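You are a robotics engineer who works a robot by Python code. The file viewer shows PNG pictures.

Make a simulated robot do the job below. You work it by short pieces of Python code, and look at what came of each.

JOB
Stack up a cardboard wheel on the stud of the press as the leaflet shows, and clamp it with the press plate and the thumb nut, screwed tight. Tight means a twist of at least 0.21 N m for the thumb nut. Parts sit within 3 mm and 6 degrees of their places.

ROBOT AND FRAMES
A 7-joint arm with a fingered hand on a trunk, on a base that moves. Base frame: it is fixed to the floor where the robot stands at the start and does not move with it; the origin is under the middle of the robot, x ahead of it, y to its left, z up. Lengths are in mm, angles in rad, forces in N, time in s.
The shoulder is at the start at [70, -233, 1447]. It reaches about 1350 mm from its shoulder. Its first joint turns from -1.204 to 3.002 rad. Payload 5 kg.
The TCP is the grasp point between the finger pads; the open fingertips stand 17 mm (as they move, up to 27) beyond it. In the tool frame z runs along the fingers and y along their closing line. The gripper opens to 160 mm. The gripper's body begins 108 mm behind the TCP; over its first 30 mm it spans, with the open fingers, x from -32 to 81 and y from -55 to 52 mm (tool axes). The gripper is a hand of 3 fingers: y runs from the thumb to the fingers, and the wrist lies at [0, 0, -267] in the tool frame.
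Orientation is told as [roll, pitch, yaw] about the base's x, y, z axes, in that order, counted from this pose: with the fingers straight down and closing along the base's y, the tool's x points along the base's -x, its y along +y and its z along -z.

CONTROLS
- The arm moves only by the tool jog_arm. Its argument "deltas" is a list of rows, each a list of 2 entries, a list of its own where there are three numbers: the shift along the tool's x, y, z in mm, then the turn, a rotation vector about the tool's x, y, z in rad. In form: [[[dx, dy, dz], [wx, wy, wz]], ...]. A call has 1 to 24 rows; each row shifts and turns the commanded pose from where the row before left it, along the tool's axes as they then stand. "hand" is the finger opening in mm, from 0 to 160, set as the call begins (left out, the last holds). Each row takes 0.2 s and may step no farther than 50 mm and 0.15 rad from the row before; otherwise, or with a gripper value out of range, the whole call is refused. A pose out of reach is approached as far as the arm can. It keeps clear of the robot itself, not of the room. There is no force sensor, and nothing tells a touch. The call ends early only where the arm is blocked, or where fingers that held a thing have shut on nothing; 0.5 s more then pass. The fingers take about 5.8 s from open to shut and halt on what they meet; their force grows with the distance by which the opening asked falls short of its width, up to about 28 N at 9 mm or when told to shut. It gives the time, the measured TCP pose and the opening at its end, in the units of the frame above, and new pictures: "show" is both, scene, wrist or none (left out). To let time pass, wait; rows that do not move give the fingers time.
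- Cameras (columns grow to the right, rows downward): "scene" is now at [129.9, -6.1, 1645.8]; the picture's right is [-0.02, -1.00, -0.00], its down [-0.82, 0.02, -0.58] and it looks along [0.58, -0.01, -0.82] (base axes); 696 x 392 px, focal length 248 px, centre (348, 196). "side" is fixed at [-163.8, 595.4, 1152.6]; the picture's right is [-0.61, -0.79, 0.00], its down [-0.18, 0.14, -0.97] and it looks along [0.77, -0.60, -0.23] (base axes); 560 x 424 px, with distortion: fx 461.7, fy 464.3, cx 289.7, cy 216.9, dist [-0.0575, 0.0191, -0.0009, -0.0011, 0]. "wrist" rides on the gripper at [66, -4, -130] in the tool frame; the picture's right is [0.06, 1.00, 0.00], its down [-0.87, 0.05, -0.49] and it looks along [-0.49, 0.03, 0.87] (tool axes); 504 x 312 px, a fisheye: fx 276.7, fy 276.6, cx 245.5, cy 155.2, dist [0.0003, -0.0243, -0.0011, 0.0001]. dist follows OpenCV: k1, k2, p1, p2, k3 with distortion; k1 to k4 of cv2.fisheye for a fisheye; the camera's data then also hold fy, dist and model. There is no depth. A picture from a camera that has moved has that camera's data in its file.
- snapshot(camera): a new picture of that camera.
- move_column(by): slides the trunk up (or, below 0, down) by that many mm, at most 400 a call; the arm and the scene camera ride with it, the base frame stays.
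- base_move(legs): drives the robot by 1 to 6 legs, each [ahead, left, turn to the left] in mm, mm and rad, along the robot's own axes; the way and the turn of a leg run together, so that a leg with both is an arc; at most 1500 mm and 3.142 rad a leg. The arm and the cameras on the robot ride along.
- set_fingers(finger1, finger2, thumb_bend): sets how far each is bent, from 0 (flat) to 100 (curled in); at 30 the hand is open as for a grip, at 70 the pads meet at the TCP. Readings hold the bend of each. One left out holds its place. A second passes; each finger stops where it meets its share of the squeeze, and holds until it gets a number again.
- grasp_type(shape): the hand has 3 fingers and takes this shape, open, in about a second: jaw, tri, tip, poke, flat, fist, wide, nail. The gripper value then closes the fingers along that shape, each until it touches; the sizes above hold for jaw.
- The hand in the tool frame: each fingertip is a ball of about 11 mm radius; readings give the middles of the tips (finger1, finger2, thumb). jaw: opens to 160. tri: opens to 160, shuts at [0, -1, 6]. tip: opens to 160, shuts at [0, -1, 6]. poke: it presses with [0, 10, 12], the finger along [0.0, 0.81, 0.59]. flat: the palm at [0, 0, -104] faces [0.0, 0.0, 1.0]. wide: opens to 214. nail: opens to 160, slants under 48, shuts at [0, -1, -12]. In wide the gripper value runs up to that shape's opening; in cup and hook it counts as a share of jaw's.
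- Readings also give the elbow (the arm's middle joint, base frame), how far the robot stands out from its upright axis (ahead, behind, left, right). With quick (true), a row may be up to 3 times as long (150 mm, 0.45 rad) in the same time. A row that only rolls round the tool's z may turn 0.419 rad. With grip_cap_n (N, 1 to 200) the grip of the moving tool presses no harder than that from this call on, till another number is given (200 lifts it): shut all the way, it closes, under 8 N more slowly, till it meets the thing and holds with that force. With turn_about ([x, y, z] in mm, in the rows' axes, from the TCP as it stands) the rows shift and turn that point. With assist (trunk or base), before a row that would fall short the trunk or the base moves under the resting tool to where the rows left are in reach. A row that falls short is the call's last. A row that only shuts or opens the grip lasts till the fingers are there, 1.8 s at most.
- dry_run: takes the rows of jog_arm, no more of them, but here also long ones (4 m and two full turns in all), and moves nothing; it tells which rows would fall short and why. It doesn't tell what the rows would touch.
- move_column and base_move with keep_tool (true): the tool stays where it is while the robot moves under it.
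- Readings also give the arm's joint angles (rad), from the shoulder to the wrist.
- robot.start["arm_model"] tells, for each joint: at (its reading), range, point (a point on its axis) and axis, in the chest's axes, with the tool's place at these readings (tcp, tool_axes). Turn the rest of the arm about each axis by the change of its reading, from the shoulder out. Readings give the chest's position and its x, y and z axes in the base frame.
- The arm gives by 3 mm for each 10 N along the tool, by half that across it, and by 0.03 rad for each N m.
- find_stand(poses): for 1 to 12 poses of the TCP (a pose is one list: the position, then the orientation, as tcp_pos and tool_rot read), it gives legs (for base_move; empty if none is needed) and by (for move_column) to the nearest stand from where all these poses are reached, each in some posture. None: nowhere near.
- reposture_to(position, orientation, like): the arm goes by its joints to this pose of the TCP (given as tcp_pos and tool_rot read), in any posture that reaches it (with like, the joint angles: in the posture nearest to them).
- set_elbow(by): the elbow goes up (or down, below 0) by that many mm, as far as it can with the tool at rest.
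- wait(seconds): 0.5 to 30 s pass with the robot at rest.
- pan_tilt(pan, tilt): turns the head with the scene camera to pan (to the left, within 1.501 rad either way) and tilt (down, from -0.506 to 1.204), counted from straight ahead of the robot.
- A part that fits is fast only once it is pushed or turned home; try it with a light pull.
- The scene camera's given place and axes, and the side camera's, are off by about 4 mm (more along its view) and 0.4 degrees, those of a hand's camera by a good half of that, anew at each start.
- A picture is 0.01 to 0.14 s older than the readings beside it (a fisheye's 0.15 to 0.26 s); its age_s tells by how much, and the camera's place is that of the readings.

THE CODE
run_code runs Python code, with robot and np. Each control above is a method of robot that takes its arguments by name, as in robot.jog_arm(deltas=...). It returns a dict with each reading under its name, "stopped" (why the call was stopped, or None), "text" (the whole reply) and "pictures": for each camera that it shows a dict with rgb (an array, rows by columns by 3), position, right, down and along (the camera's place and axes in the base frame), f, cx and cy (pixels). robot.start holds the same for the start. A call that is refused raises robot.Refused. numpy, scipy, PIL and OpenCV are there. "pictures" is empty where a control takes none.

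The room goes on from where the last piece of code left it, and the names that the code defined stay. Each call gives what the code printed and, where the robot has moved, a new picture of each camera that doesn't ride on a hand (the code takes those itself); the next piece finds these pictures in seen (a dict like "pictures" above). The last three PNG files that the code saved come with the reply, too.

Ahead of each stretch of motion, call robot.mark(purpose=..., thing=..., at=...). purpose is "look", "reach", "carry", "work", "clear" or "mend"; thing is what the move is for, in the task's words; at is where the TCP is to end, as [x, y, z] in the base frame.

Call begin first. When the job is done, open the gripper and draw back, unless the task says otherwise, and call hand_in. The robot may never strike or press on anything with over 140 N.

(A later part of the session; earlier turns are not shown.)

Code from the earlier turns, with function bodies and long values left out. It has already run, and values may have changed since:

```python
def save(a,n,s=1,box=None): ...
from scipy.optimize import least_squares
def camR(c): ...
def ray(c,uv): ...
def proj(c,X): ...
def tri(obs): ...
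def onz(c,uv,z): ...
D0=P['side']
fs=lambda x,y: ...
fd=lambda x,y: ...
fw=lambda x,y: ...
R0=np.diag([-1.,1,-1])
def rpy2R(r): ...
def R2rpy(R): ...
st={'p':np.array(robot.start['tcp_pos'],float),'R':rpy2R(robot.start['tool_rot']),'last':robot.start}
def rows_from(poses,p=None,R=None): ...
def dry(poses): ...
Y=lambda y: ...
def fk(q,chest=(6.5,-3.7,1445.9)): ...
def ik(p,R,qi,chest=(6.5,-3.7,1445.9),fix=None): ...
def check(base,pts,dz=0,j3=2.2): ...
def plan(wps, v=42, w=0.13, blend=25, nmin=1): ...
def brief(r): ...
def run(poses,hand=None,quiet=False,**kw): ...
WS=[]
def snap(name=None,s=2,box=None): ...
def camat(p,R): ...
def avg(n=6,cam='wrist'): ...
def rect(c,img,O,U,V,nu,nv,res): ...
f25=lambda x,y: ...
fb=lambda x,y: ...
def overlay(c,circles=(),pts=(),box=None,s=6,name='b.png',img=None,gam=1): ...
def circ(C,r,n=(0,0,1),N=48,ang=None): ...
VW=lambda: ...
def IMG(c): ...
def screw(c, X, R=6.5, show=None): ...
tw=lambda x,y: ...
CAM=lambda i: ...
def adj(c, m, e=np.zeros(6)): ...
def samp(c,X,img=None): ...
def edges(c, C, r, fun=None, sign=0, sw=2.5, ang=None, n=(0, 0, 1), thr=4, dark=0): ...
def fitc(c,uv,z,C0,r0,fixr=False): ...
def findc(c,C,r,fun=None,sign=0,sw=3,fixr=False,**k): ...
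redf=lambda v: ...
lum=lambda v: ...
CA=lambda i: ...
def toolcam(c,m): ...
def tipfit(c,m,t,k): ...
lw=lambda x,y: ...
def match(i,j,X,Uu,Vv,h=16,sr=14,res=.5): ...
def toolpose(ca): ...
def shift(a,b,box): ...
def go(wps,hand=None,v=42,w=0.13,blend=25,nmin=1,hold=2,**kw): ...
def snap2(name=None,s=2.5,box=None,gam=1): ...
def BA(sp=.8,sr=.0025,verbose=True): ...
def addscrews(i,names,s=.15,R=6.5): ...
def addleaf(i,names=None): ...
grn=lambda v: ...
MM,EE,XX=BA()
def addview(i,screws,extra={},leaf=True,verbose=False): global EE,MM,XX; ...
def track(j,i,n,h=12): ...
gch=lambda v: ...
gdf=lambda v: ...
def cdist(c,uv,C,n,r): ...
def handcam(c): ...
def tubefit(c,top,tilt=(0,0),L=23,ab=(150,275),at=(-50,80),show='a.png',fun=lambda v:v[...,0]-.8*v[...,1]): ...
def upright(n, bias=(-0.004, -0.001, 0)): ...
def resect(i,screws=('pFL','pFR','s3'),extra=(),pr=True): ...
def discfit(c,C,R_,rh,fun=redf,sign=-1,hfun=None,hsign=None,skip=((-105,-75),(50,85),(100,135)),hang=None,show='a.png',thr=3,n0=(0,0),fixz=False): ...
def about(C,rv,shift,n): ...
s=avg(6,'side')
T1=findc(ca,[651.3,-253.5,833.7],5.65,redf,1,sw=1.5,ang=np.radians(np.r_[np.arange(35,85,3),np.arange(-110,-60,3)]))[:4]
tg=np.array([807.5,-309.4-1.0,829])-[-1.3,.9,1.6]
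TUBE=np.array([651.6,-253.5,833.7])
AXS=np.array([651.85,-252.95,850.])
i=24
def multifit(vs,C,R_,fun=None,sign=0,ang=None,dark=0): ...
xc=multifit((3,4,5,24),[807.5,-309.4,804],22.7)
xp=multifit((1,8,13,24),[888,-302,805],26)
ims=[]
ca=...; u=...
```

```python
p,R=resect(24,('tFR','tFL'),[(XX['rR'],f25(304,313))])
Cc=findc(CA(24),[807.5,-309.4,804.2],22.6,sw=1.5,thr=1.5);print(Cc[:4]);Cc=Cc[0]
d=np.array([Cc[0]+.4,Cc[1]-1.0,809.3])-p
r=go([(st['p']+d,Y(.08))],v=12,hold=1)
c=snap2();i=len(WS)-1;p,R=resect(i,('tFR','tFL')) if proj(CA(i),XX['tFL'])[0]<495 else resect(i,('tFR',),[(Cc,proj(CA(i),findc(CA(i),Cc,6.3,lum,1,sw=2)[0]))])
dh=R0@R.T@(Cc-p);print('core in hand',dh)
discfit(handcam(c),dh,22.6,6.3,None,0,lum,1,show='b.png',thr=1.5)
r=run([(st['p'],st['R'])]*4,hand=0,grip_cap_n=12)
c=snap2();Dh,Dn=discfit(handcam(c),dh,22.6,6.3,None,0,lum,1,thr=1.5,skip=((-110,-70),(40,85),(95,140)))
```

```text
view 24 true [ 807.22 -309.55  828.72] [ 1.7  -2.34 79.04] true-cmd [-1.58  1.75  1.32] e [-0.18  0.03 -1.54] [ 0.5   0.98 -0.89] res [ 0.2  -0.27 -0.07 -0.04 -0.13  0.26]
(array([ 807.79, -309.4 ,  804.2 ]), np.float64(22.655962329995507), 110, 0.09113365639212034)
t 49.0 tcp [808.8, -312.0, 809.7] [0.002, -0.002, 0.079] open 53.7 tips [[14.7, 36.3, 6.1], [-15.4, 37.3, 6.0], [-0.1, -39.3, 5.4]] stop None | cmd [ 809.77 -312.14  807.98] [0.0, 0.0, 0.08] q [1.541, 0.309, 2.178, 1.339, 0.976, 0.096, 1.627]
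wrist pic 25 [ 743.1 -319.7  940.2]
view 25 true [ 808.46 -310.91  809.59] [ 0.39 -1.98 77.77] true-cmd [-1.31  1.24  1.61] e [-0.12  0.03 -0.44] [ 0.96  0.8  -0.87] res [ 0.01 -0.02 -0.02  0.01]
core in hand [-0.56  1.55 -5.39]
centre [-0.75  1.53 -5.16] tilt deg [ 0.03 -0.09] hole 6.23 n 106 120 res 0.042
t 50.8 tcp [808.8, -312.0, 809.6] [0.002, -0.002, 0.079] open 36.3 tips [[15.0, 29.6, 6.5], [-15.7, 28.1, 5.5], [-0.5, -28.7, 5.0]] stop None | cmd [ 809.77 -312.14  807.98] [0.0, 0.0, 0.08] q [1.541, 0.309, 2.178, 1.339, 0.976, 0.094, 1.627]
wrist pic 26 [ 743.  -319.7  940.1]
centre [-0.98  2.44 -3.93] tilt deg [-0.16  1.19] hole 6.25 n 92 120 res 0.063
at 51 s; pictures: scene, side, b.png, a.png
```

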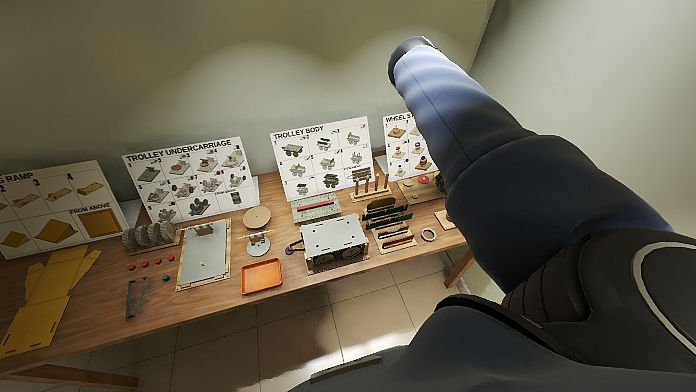

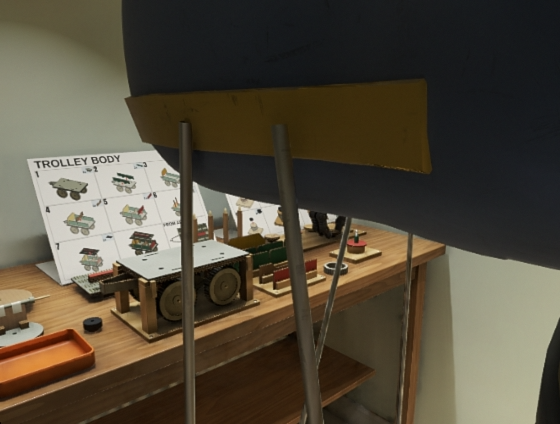

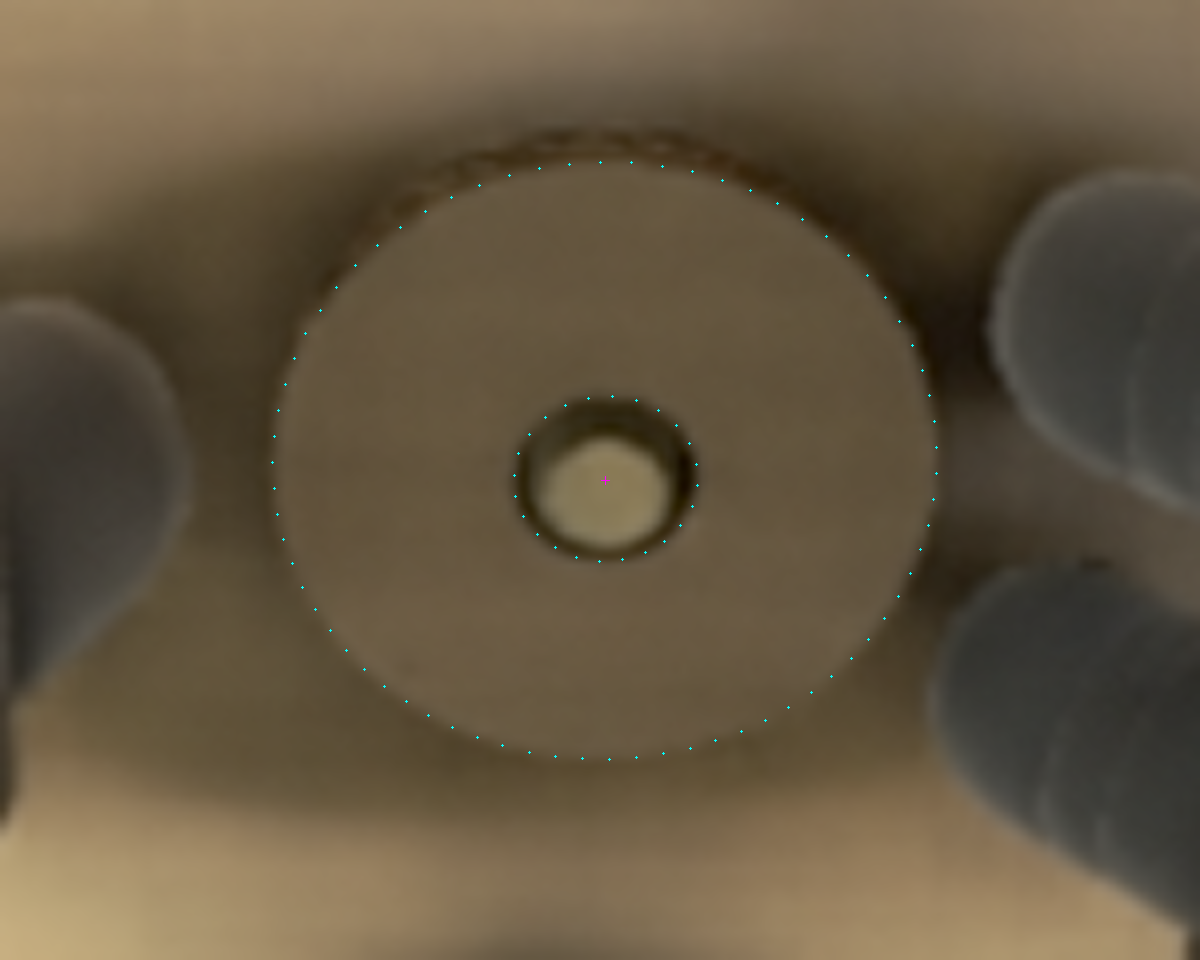

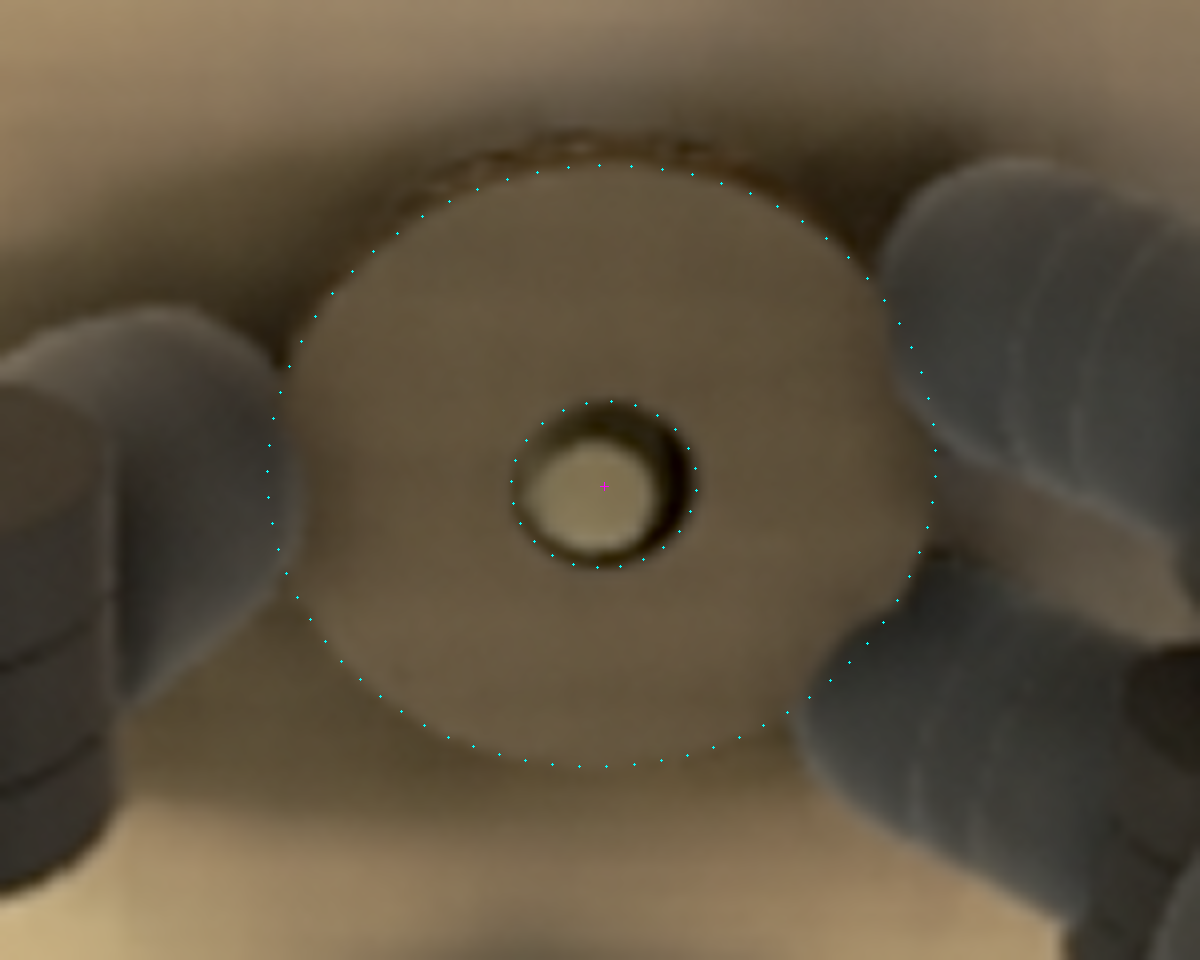

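```python
robot.mark(purpose='carry',thing='first cardboard core',at=[652.5,-256,828])
OFFP=np.array([-1.15,.7,1.9])
Rc=rpy2R([.01,0,0])
tgt=np.r_[TUBE[:2],850+12]-Rc@R0@Dh-OFFP
r=go([(st['p']+[0,0,20],None)],v=10,hold=0,quiet=True)
r=go([([785,-304,862],None),(tgt+[12,-4,10],Rc),(tgt,Rc)],v=35,blend=15)
c=snap2();i=len(WS)-1;p,R=resect(i)
SK=((-110,-70),(40,85),(95,140))
Dh,Dn=discfit(handcam(c),Dh,22.6,6.3,None,0,lum,-1,thr=1.5,skip=SK,hang=np.radians([90,270]));print('core-tube',p+R@R0@Dh-TUBE,np.degrees(R@R0@Dn)[:2])
```

```text
t 54.3 tcp [651.4, -254.7, 865.9] [0.009, 0.004, 0.001] open 35.6 tips [[15.0, 29.6, 6.5], [-15.7, 28.1, 5.5], [-0.5, -28.7, 5.0]] stop None | cmd [ 653.73 -256.68  864.  ] [0.01, 0.0, 0.0] q [1.635, 0.183, 2.129, 1.829, 1.007, -0.077, 1.422]
wrist pic 27 [ 586.2 -259.3  996.1]
view 27 true [ 653.29 -255.62  865.38] [7.64 2.39 0.57] true-cmd [-0.43  1.06  1.38] e [ 1.71 -0.95 -0.3 ] [ 0.58 -1.11  0.94] res [-0.18  0.08  0.08  0.01  0.08 -0.06]
centre [-2.26  2.24 -4.14] tilt deg [-5.39  0.28] hole 5.06 n 84 2 res 0.077
core-tube [-0.58  0.15 27.56] [-5.23 -0.16]
at 54 s; pictures: scene, side, a.png
```

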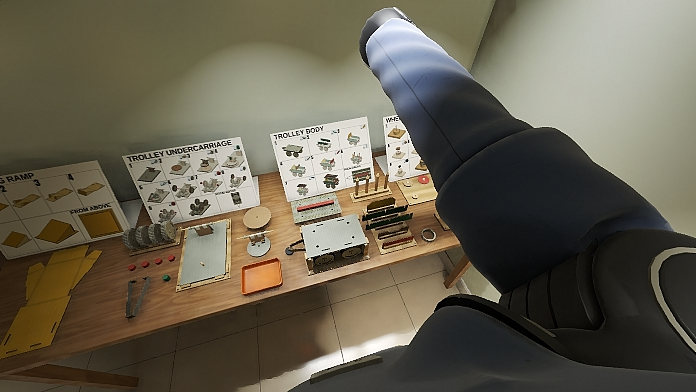

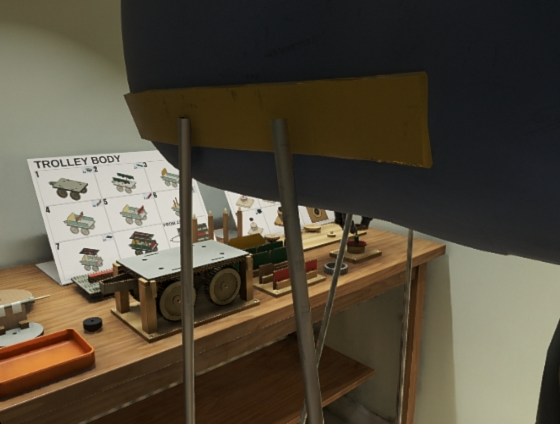

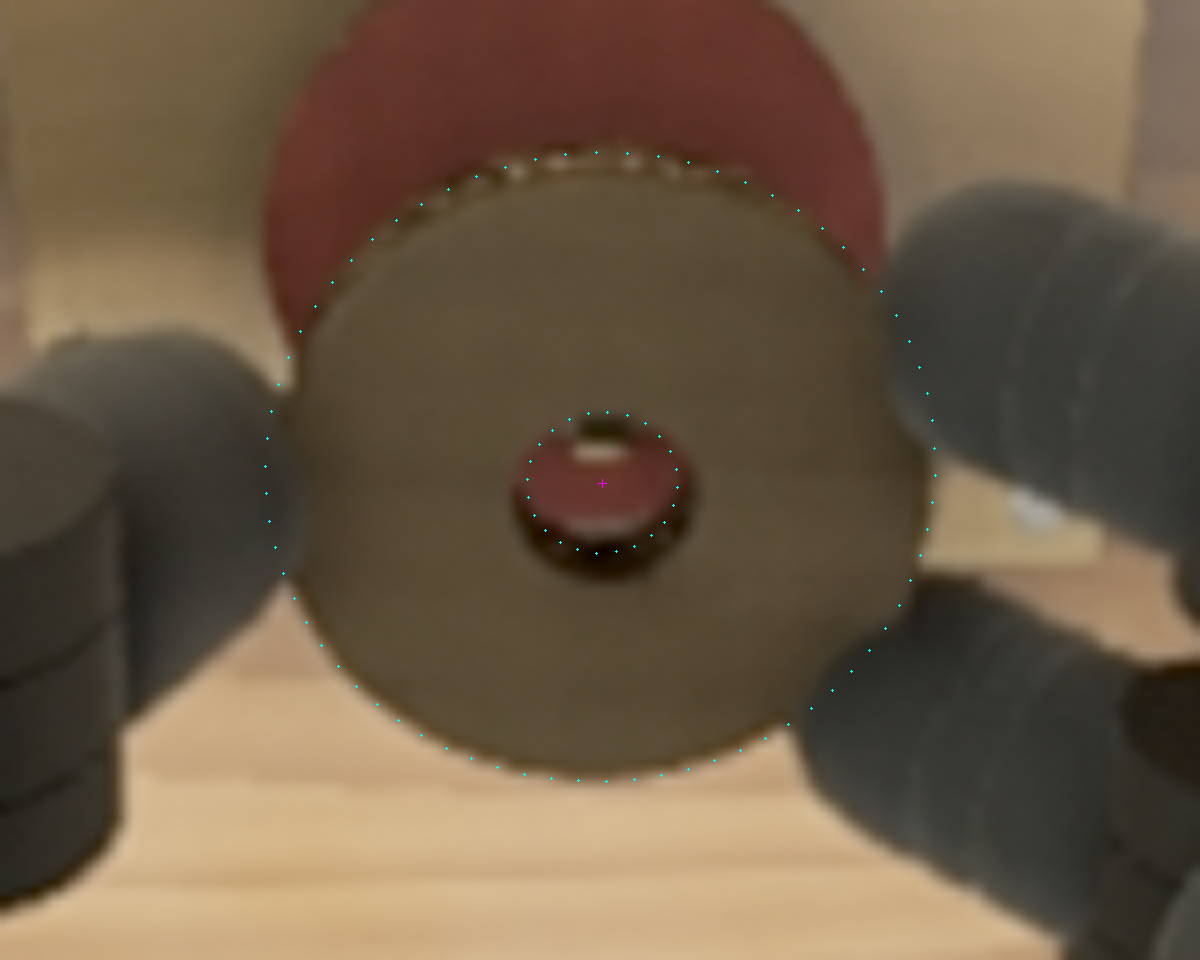

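```python
def A_(*rs,step=2.5): return np.radians(np.concatenate([np.arange(a,b,step) for a,b in rs]))
def modelfit(c,C,specs,n0=(0,0),zs=0,show='a.png',sws=(1.2,.8,.6),box=(75,60),s=8,pr=True,ts=0):
    # specs: (radius, depth below top, angles, channel, sign)
    x=np.r_[C,n0]
    N=lambda x:np.r_[x[3:5],1]/np.linalg.norm(np.r_[x[3:5],1])
    for sw in sws:
        n=N(x);E=[edges(c,x[:3]-n*d,r_,fn,sg,sw,a,n,1.5) for r_,d,a,fn,sg in specs]
        def f(x):
            n=N(x);return np.concatenate([cdist(c,e,x[:3]-n*sp[1],n,sp[0]) for e,sp in zip(E,specs) if len(e)]+[[(x[2]-C[2])*zs],(x[3:5]-n0)*ts])
        o=least_squares(f,x,loss='soft_l1',f_scale=.1,x_scale=[1,1,1,.03,.03]);x=o.x
    n=N(x)
    if pr: print('centre',x[:3],'tilt',np.degrees(x[3:5]),'res',[(len(e),round(float(np.median(cdist(c,e,x[:3]-n*sp[1],n,sp[0]))),2)) for e,sp in zip(E,specs) if len(e)])
    u=proj(c,x[:3]).round().astype(int)
    if show: overlay(c,[circ(x[:3]-n*sp[1],sp[0],n,ang=sp[2][::(2 if sp[0]>10 else 6)]) for sp in specs],[x[:3]],(u[0]-box[0],u[1]-box[1],u[0]+box[0],u[1]+box[1]),s,show,gam=.65)
    return x[:3],n
CORE=[(22.6,0,A_((140,250)),grn,-1),(22.6,0,A_((-70,40),(85,95)),grn,0),(6.25,0,A_((0,360)),grn,1)]
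for j in (25,26,27): Dh,Dn=modelfit(handcam(WS[j]),[-.9,2.2 if j>25 else 1.5,-4.5],CORE)
print('core-tube',p+R@R0@(Dh-7*Dn)-TUBE,np.degrees(R@R0@Dn)[:2])
print(findc(CA(27),[651.1,-253.9,813.5],27.15,redf,-1,sw=1.5,ang=A_((80,280)))[:4])
```

```text
centre [-0.71  1.52 -5.2 ] tilt [ 0.08 -0.15] res [(44, 0.05), (48, -0.02), (144, -0.01)]
centre [-1.03  2.36 -3.77] tilt [0.14 1.51] res [(44, 0.04), (47, -0.06), (144, 0.01)]
centre [-0.9   2.49 -4.42] tilt [-0.33  0.46] res [(42, 0.13), (48, -0.05), (139, -0.03)]
core-tube [ 0.8   0.4  20.28] [-0.19  0.02]
(array([ 651.32, -253.89,  813.5 ]), np.float64(27.106621087836356), 74, 0.09894545980913882)
at 54 s; pictures: a.png
```

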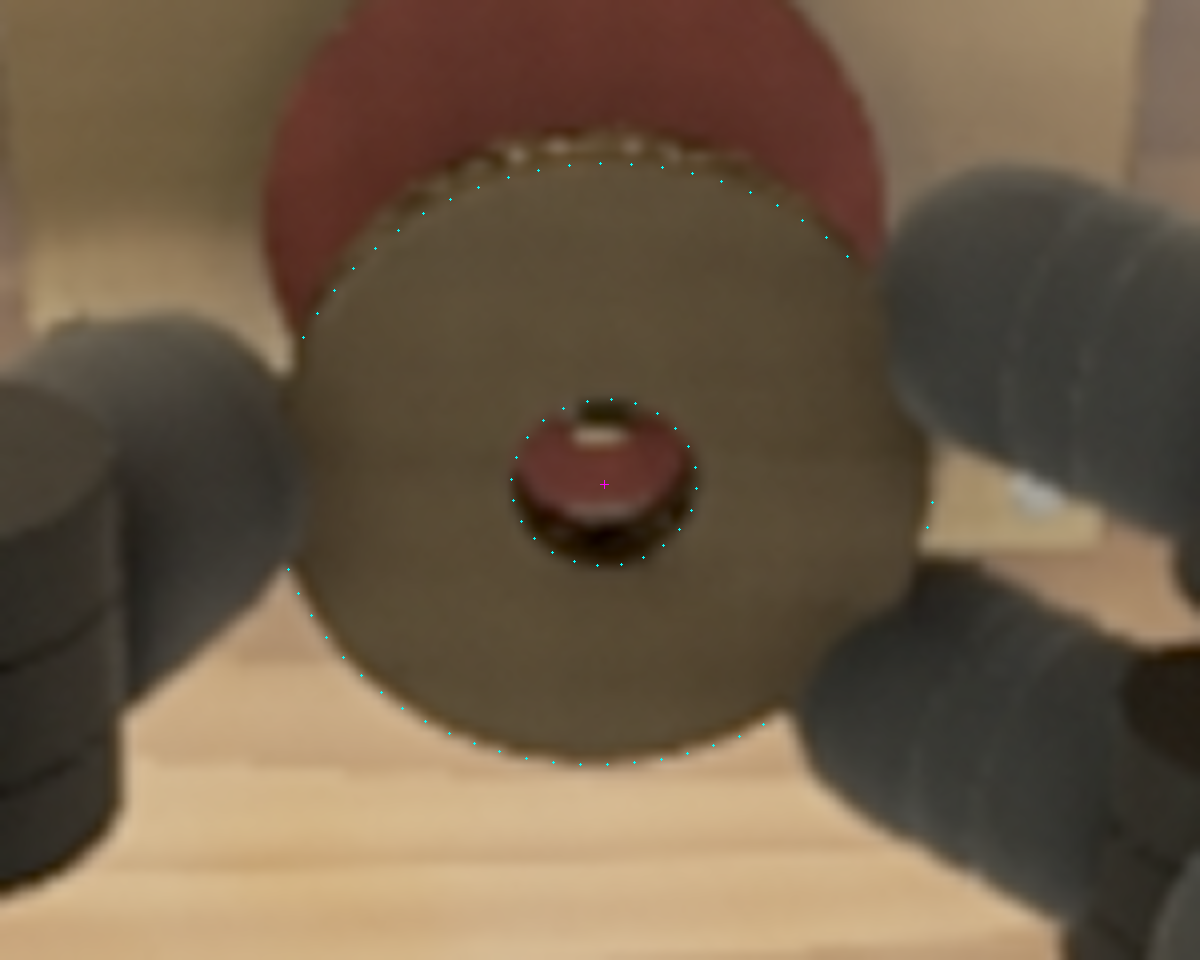

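```python
TUBE=np.array([651.7,-253.4,833.7]);Dh=np.array([-.9,2.47,-4.3]);Bh=Dh-[0,0,7]
d=TUBE+[0,0,1.2]-(p+R@R0@Bh)+[.2,0,0];print(d)
r=go([(st['p']+d*[1,1,.4],None),(st['p']+d,None)],v=8,blend=2,hold=3)
c=snap2();i=len(WS)-1;p,R=resect(i)
CORE2=[CORE[0],CORE[1],(6.25,0,A_((70,130),(230,290)),grn,1)]
modelfit(handcam(c),Dh,CORE2,show=None)
print('core-tube',p+R@R0@Bh-TUBE)
print(findc(CA(i),[651.1,-253.9,813.5],27.15,redf,-1,sw=1.5,ang=A_((130,250)),fixr=True)[:4])
overlay(CA(i),[circ(TUBE,5.65,N=24),circ(AXS,3,N=12)],[],(220,115,285,180),15,'a.png',gam=.5);
```

```text
[ -0.46  -0.34 -19.2 ]
t 56.0 tcp [651.3, -254.7, 847.3] [0.006, -0.001, 0.0] open 35.6 tips [[15.0, 29.6, 6.5], [-15.7, 28.1, 5.5], [-0.5, -28.7, 5.0]] stop None | cmd [ 653.26 -257.02  844.8 ] [0.01, 0.0, 0.0] q [1.611, 0.192, 2.15, 1.813, 0.995, -0.101, 1.429]
wrist pic 28 [ 585.3 -259.9  977.5]
view 28 true [ 651.36 -256.12  846.9 ] [ 6.89 -1.82  0.59] true-cmd [-1.9  0.9  2.1] e [ 0.13 -0.76 -0.45] [1.19 0.75 1.1 ] res [-0.18 -0.06  0.09  0.05  0.09 -0.  ]
centre [-0.57  2.49 -5.3 ] tilt [-1.57  0.42] res [(41, 0.04), (48, -0.01), (48, -0.12)]
core-tube [-1.22 -0.17  1.92]
(array([ 651.44, -253.93,  813.5 ]), np.float64(27.15), 45, 0.08988386599879483)
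at 56 s; pictures: scene, side, a.png
```

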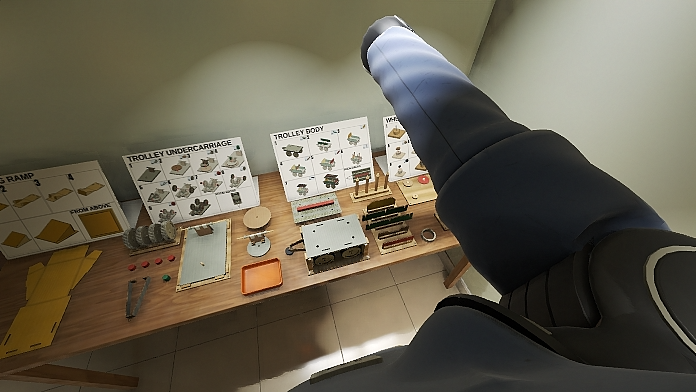

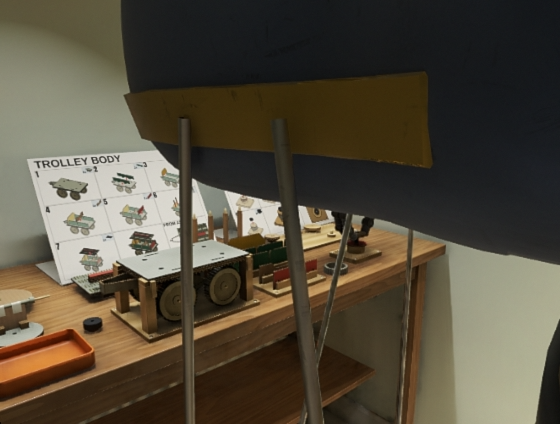

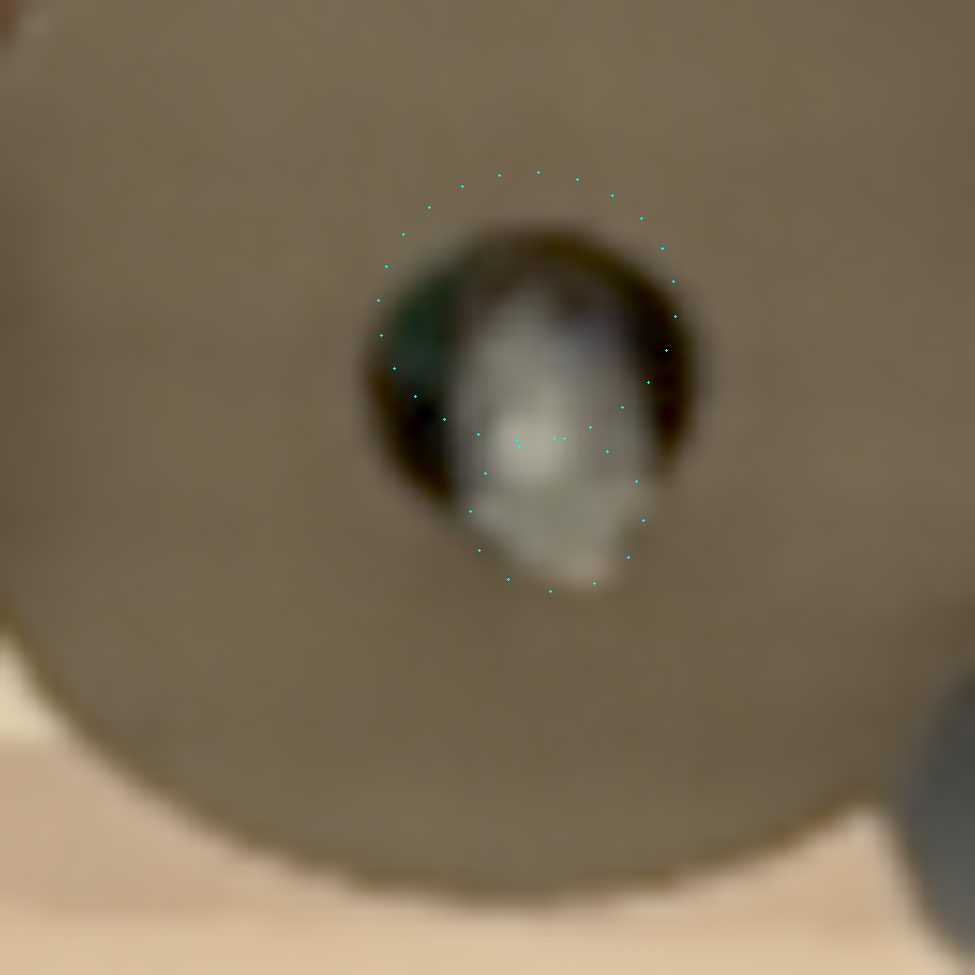

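```python
def hold(n=1,rows=1,**k):
    o=[]
    for _ in range(n):
        r=run([(st['p'],st['R'])]*rows,quiet=True);c=snap2();p,R=resect(len(WS)-1,pr=False,**k);o.append(p-st['p'])
        print('   t',r['time'],'true-cmd',p-st['p'],(R2rpy(R)-R2rpy(st['R']))*1000,'chest',r['chest position'],r['chest axes'][2])
    return p,R,np.array(o)
p,R,o=hold(4)
```

```text
wrist pic 29 [ 585.2 -259.9  977.5]
   t 56.3 true-cmd [-1.93  0.91  2.18] [-3.13 -1.88  0.55] chest [7.1, 297.6, 1447.2] [0.0055, -0.0034, 1.0]
wrist pic 30 [ 585.2 -259.9  977.5]
   t 56.6 true-cmd [-1.95  0.92  2.14] [-3.11 -1.79  0.68] chest [7.1, 297.6, 1447.2] [0.0055, -0.0034, 1.0]
wrist pic 31 [ 585.3 -259.9  977.5]
   t 56.9 true-cmd [-1.95  0.92  2.15] [-3.06 -1.66  0.55] chest [7.1, 297.6, 1447.2] [0.0055, -0.0034, 1.0]
wrist pic 32 [ 585.2 -259.9  977.5]
   t 57.2 true-cmd [-1.98  0.91  2.17] [-3.1  -1.74  0.58] chest [7.1, 297.6, 1447.2] [0.0055, -0.0034, 1.0]
at 57 s; pictures: scene, side
```

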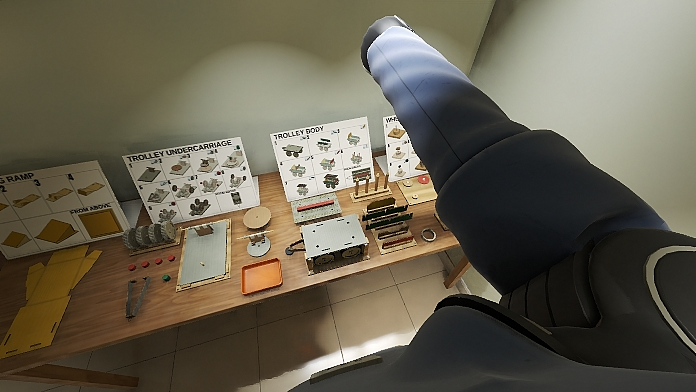

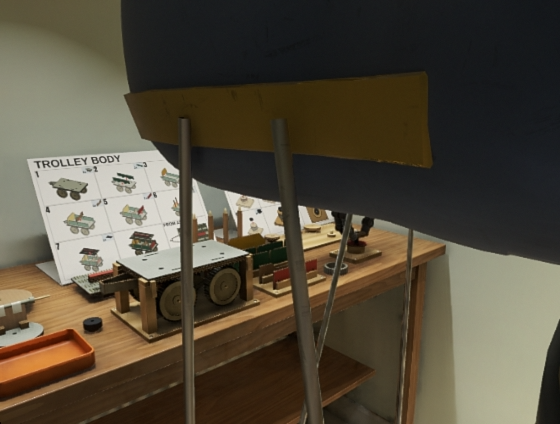

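```python
r=run([(st['p']+[1.0,.1,-1.2],st['R'])]*3)
c=snap2();i=len(WS)-1;p,R=resect(i)
print('core-tube',p+R@R0@Bh-TUBE)
```

```text
t 57.9 tcp [653.2, -254.2, 846.4] [0.006, -0.001, 0.0] open 35.6 tips [[15.0, 29.6, 6.5], [-15.7, 28.1, 5.5], [-0.5, -28.7, 5.0]] stop None | cmd [ 654.26 -256.92  843.6 ] [0.01, 0.0, 0.0] q [1.609, 0.19, 2.152, 1.808, 0.993, -0.101, 1.435]
wrist pic 33 [ 586.6 -259.1  974.9]
view 33 true [ 653.01 -255.56  845.7 ] [ 8.68 -2.79  1.22] true-cmd [-1.26  1.36  2.1 ] e [ 0.35 -1.27  0.88] [1.19 0.18 1.56] res [-0.08  0.08 -0.   -0.    0.12 -0.08]
core-tube [0.43 0.41 0.72]
at 58 s; pictures: scene, side
```

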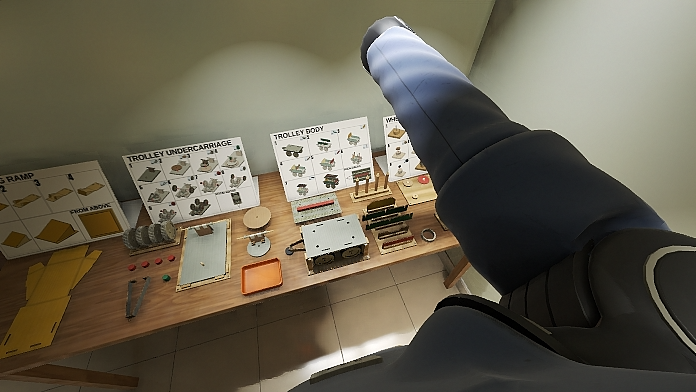

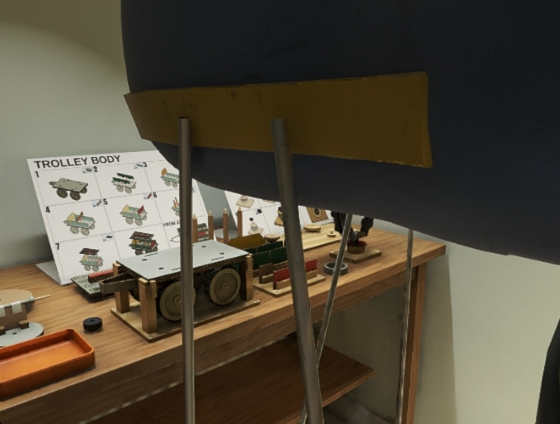

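```python
p0=st['p']+[-.2,-.3,0]
r=run([(p0-[0,0,z],st['R']) for z in (.5,1.6,3,3)])
c=snap2();i=len(WS)-1;p,R=resect(i)
modelfit(handcam(c),Dh,CORE2,show=None)
print('core-tube',p+R@R0@Bh-TUBE)
overlay(CA(i),[circ(TUBE,5.65,N=24),circ(AXS,3,N=12)],[],(220,115,285,180),15,'a.png',gam=.5);
```

```text
t 58.8 tcp [652.1, -255.5, 841.8] [0.008, -0.001, 0.0] open 35.6 tips [[15.0, 29.6, 6.5], [-15.7, 28.1, 5.5], [-0.5, -28.7, 5.0]] stop None | cmd [ 654.06 -257.22  840.6 ] [0.01, 0.0, 0.0] q [1.604, 0.194, 2.155, 1.803, 0.991, -0.103, 1.436]
wrist pic 34 [ 588.4 -260.5  972.4]
view 34 true [ 653.02 -256.37  841.99] [8.53 0.71 1.02] true-cmd [-1.04  0.85  1.39] e [-0.98 -0.65 -0.11] [2.11 2.57 1.26] res [-0.17 -0.08  0.08  0.04  0.13 -0.  ]
centre [-0.79  2.48 -4.86] tilt [-1.15  0.45] res [(40, 0.01), (48, -0.0), (48, -0.08)]
core-tube [ 0.41 -0.4  -2.99]
at 59 s; pictures: scene, side, a.png
```

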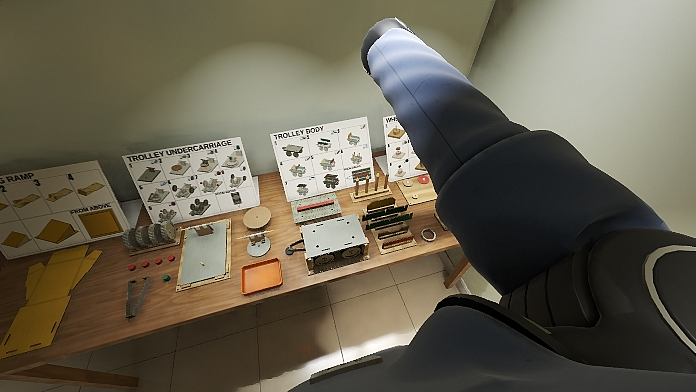

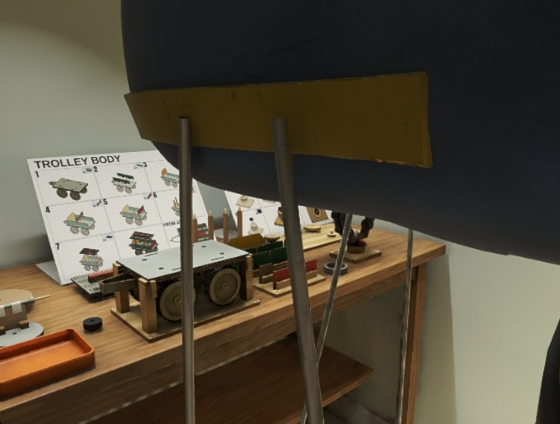

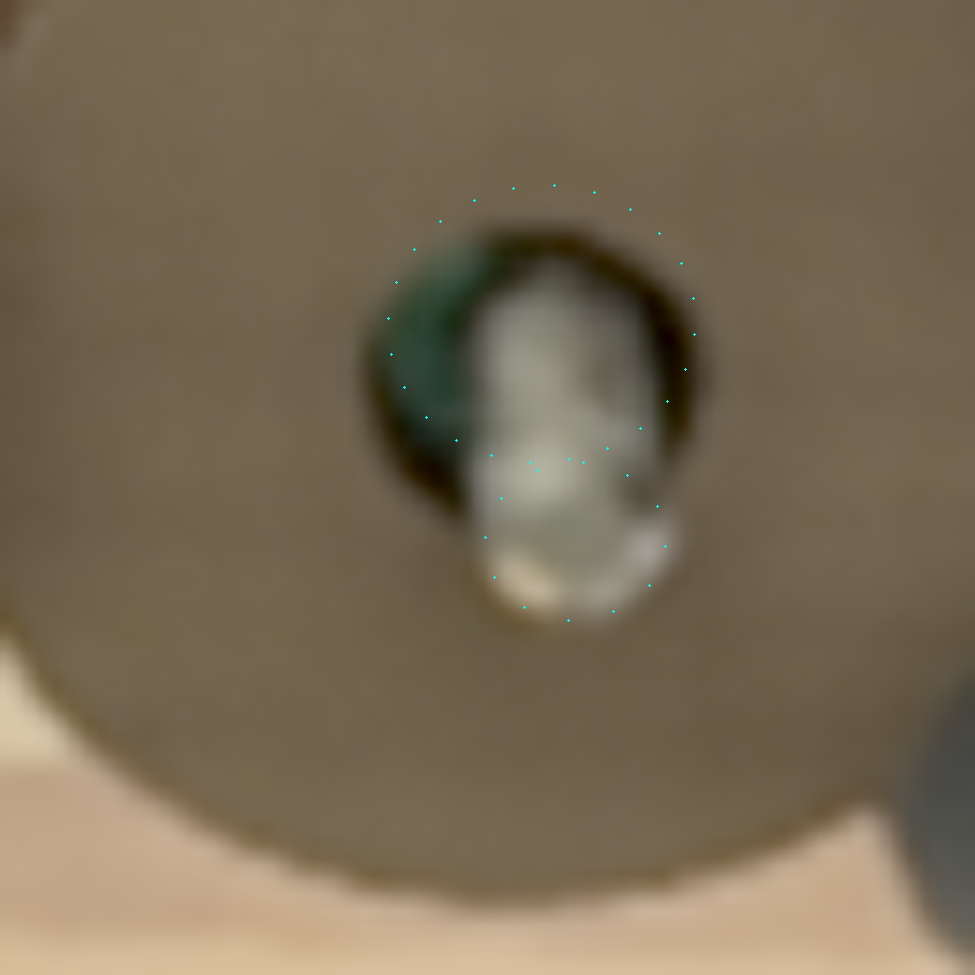

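```python
p0=st['p']+[-.2,.5,0]
r=run([(p0-[0,0,z],st['R']) for z in (2,5.5,9.5,12,12)])
c=snap2();i=len(WS)-1;p,R=resect(i)
D2,N2=modelfit(handcam(c),Dh,CORE2,show='b.png')
if abs(D2[2]-Dh[2])<1.5 and (p-st['p'])[2]<3.5:
    robot.mark(purpose='clear',thing='first cardboard core',at=[653,-256,830])
    r=run([(st['p'],st['R'])]*4,hand=52)
    c=snap2();i=len(WS)-1;p,R=resect(i)
    modelfit(CA(i),[651.8,-253.3,820.5],[(22.6,0,A_((-70,70)),redf,1),(22.6,7,A_((120,240)),redf,1),(22.6,0,A_((140,220)),grn,-1)],sws=(2,1,.7))
```

```text
t 60.4 tcp [651.4, -254.1, 830.9] [0.006, -0.001, 0.0] open 35.6 tips [[15.0, 29.6, 6.5], [-14.8, 26.7, 6.0], [-0.5, -28.7, 5.0]] stop None | cmd [ 653.86 -256.72  828.6 ] [0.01, 0.0, 0.0] q [1.59, 0.195, 2.168, 1.792, 0.984, -0.113, 1.445]
wrist pic 35 [ 586.3 -258.   960.8]
view 35 true [ 652.04 -255.18  830.53] [ 7.86 -1.24  0.17] true-cmd [-1.83  1.54  1.93] e [-0.12 -1.81 -0.08] [1.35 1.19 0.78] res [-0.16  0.08  0.05 -0.04  0.13 -0.07]
centre [-1.2   2.41 -3.9 ] tilt [-0.15  0.57] res [(42, 0.0), (44, -0.04), (48, 0.01)]
t 62.1 tcp [651.4, -254.2, 830.7] [0.006, -0.001, 0.0] open 51.7 tips [[15.0, 36.8, 6.8], [-14.5, 37.5, 5.8], [-0.2, -38.3, 4.8]] stop None | cmd [ 653.86 -256.72  828.6 ] [0.01, 0.0, 0.0] q [1.588, 0.195, 2.168, 1.792, 0.984, -0.113, 1.445]
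wrist pic 36 [ 586.3 -258.2  960.6]
view 36 true [ 652.16 -255.73  830.39] [ 8.97 -1.36  0.62] true-cmd [-1.7   0.99  1.79] e [-0.01 -2.33 -0.04] [2.09 1.25 1.07] res [-0.24 -0.07  0.09  0.06  0.18  0.  ]
centre [ 650.8  -253.48  823.88] tilt [ 1.36 -0.01] res [(43, -0.03), (46, -0.02), (32, -0.02)]
at 62 s; pictures: scene, side, b.png, a.png
```

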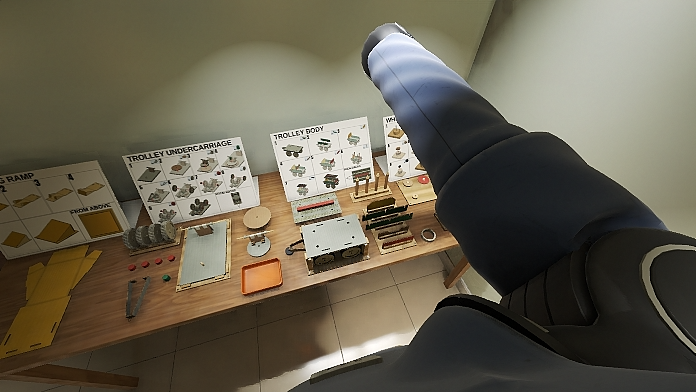

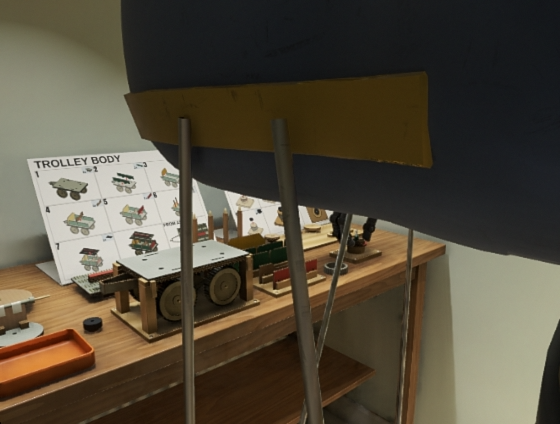

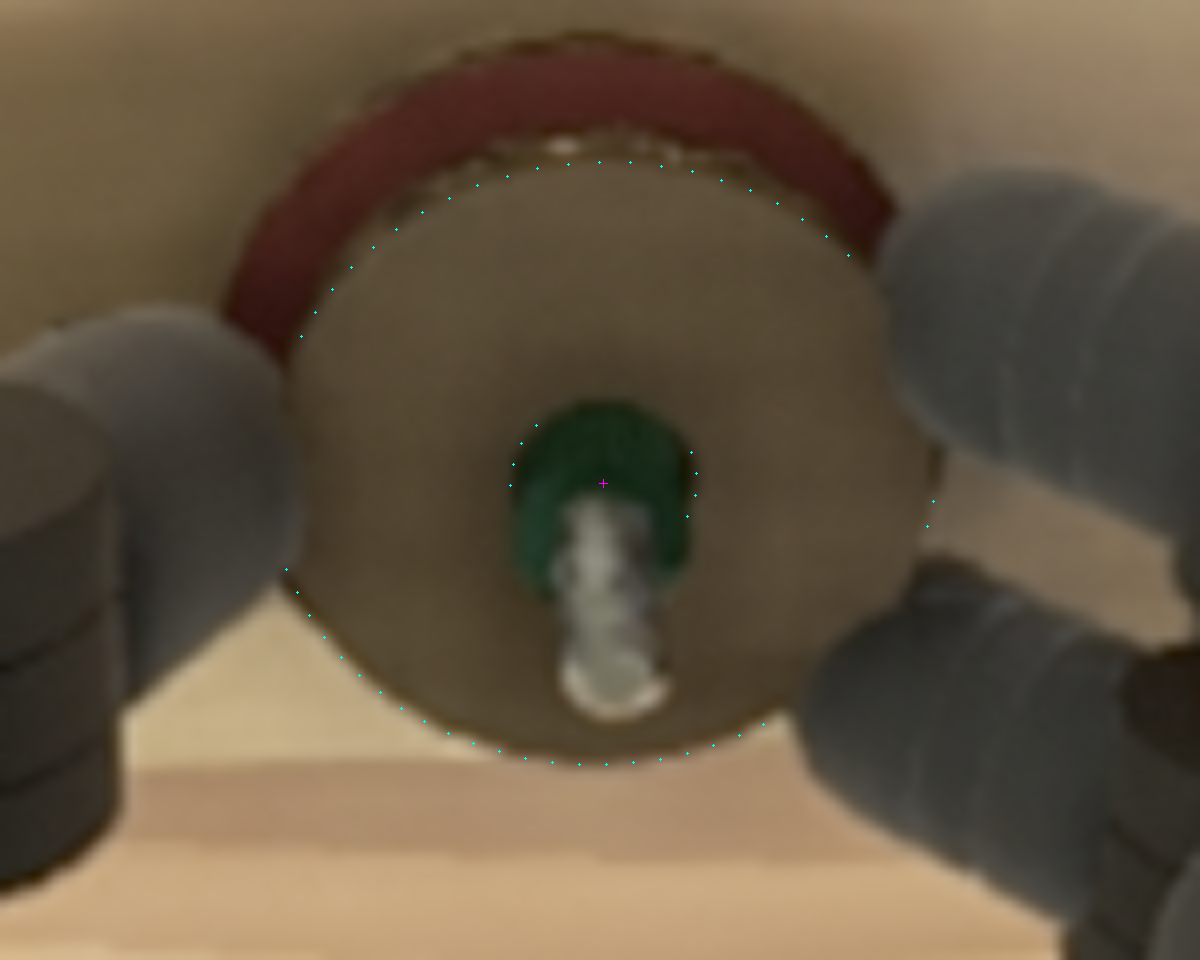

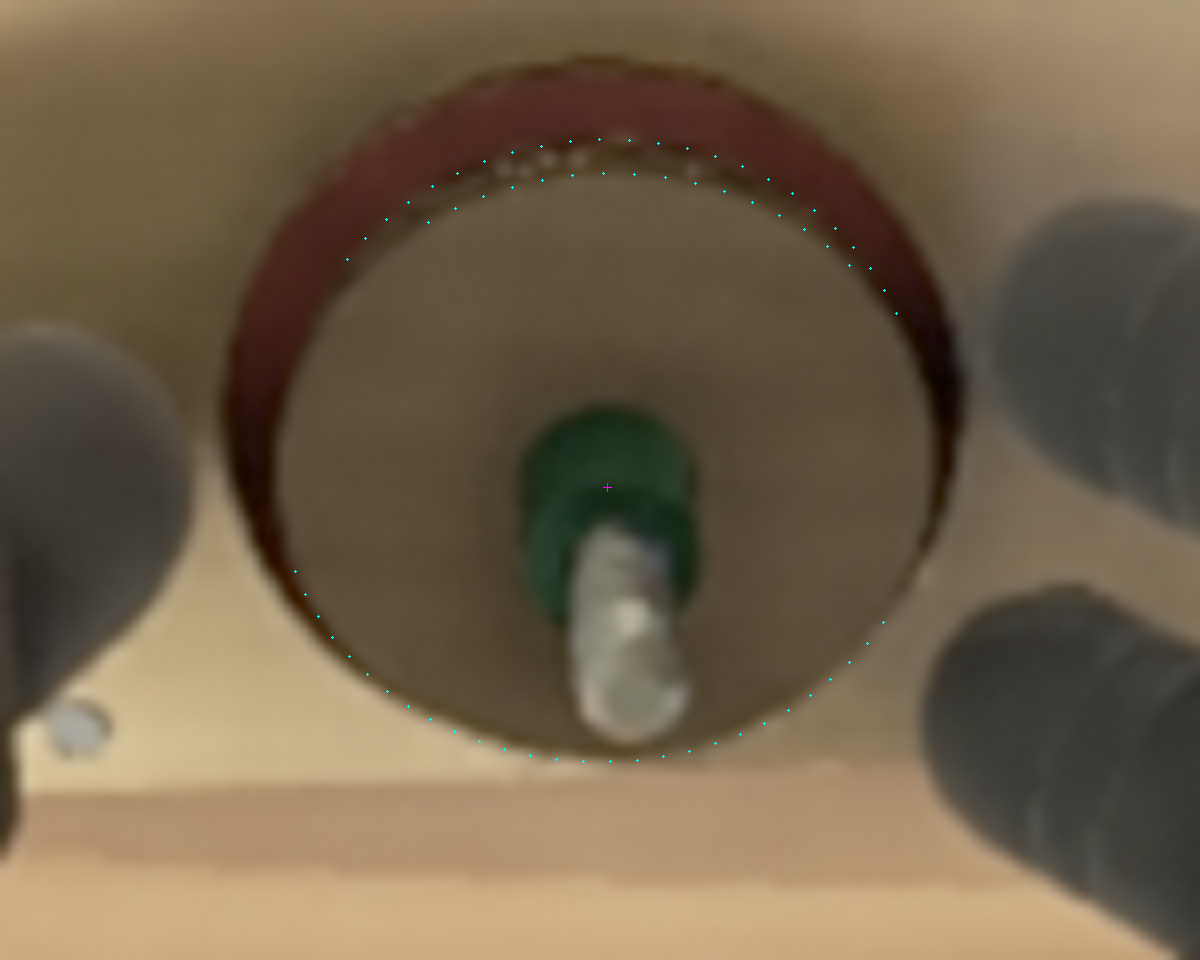

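```python
K1,_=modelfit(CA(36),[651.4,-253.4,822],[(22.6,0,A_((65,130),(230,295)),grn,-1),(22.6,0,A_((130,230)),grn,-1)],show=None,ts=100)
modelfit(CA(36),[651.3,-253.9,813.5],[(27.15,0,A_((110,290)),redf,-1)],show=None,ts=100)
T1=findc(CA(36),TUBE,5.7,redf,1,sw=1.2,ang=A_((45,90),(-90,-45)),fixr=True)[:4];print(T1)
overlay(CA(36),[circ(T1[0],5.7,N=24),circ(AXS,3,N=12),circ(K1,6.25,N=24)],[],(220,115,285,190),13,'b.png',gam=.5);
s=avg(6,'side');save(255*(s/255)**.7,'a.png',14,(320,205,390,265))
```

```text
centre [ 651.21 -253.46  823.08] tilt [0.01 0.07] res [(46, 0.02), (40, -0.0)]
centre [ 652.49 -253.93  810.5 ] tilt [ 0.01 -0.  ] res [(58, -0.0)]
(array([ 651.63, -253.38,  833.7 ]), np.float64(5.7), 32, 0.07866082383005413)
at 62 s; pictures: b.png, a.png
```

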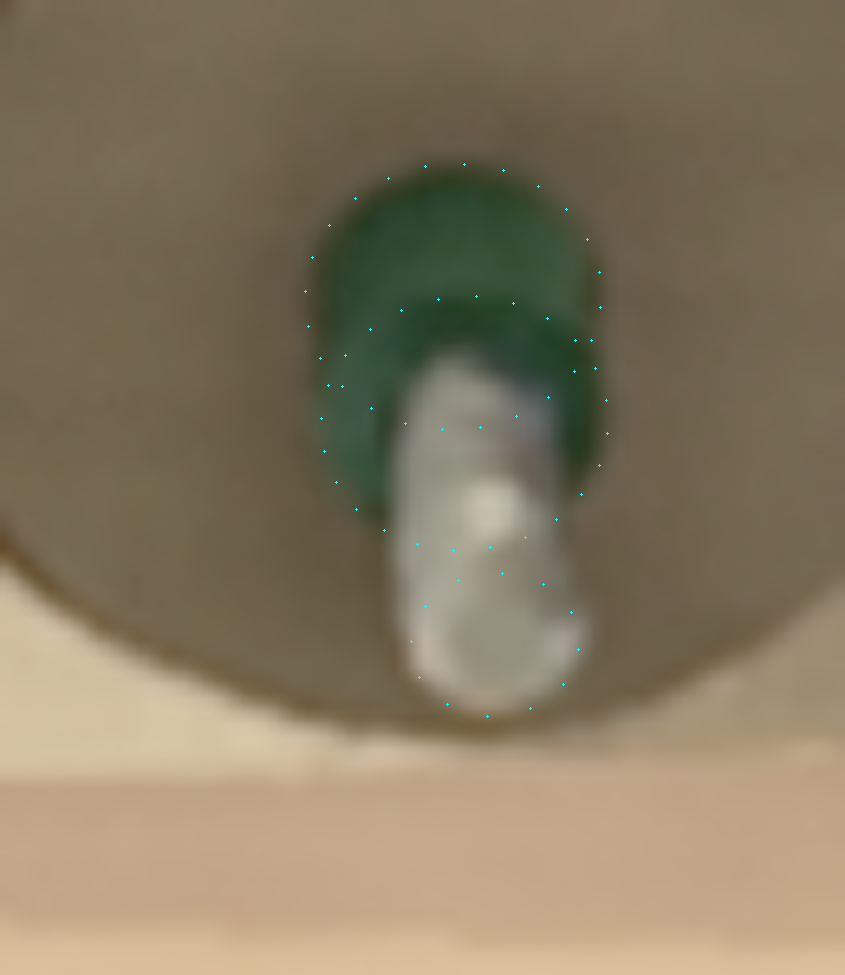

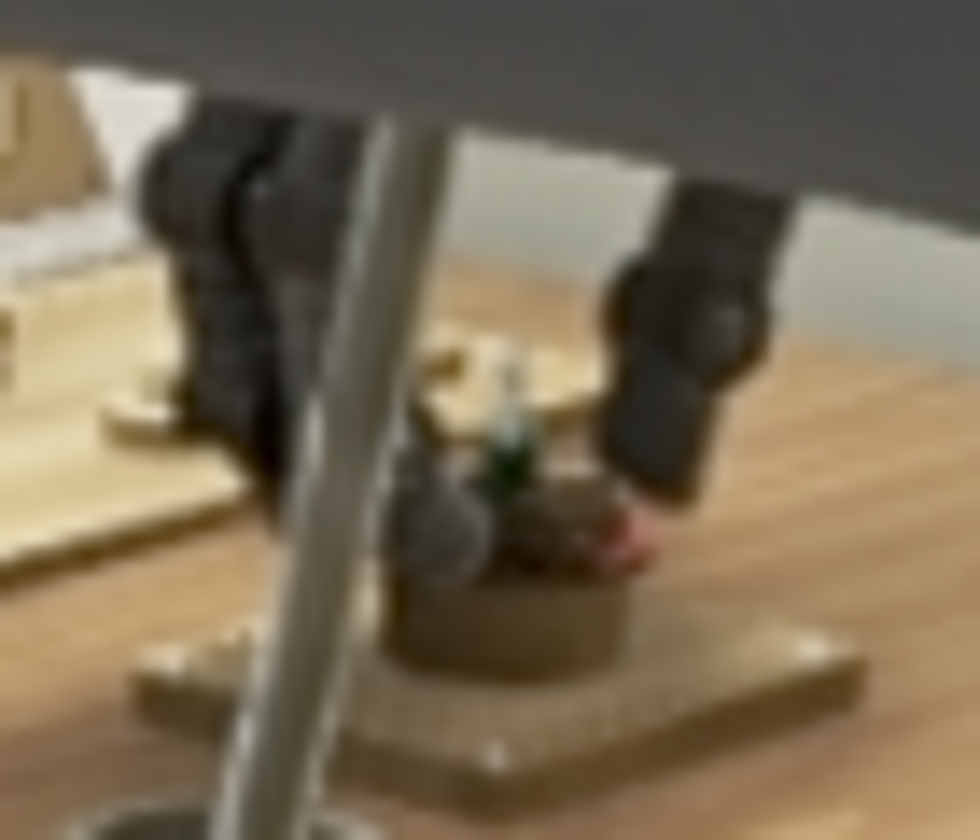

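```python
robot.mark(purpose='reach',thing='second cardboard core',at=[872.6,-140,809])
tg=np.array([872.6,-138.4-1.8,829])-[-1.3,1.4,1.6]
r=go([(st['p']+[0,0,50],None),(tg+[-35,-18,38],Y(.05)),(tg,Y(.05))],v=38,blend=15)
c=snap2('a.png',gam=.8);i=len(WS)-1
p,R=resect(i,('tFL','tBL','s1'))
Cc=findc(CA(i),[872.2,-138.4,804.2],22.6,sw=2,thr=1.5);print(Cc[:4]);Cc=Cc[0]
SD=dict(D0);SD['avg']=avg(8,'side')
print(proj(SD,AXS),proj(SD,[XX[n] for n in('pFL','pFR','pBL')]))
save(255*(SD['avg']/255)**.7,'b.png',18,(326,222,386,264))
```

```text
t 64.8 tcp [871.7, -137.3, 829.0] [-0.001, -0.001, 0.045] open 51.8 tips [[15.0, 36.8, 6.8], [-14.5, 37.5, 5.8], [-0.2, -38.3, 4.8]] stop None | cmd [ 873.9 -141.6  827.4] [0.0, 0.0, 0.05] q [1.606, 0.079, 2.225, 1.407, 0.92, 0.131, 1.831]
wrist pic 37 [ 807.3 -144.8  960.4]
code17:12: RuntimeWarning: invalid value encountered in scalar divide
  X=X+[(wg*u).sum()/wg.sum(),(wg*v).sum()/wg.sum(),0]
Traceback (most recent call last):
  File "code58", line 6, in <module>
    p,R=resect(i,('tFL','tBL','s1'))
        ~~~~~~^^^^^^^^^^^^^^^^^^^^^^
  File "code31", line 9, in resect
    s=least_squares(f,e,x_scale=[1,1,1,.005,.005,.005],loss='soft_l1',f_scale=2);e=s.x
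ValueError: Residuals are not finite in the initial point.
at 65 s; pictures: scene, side, a.png
```

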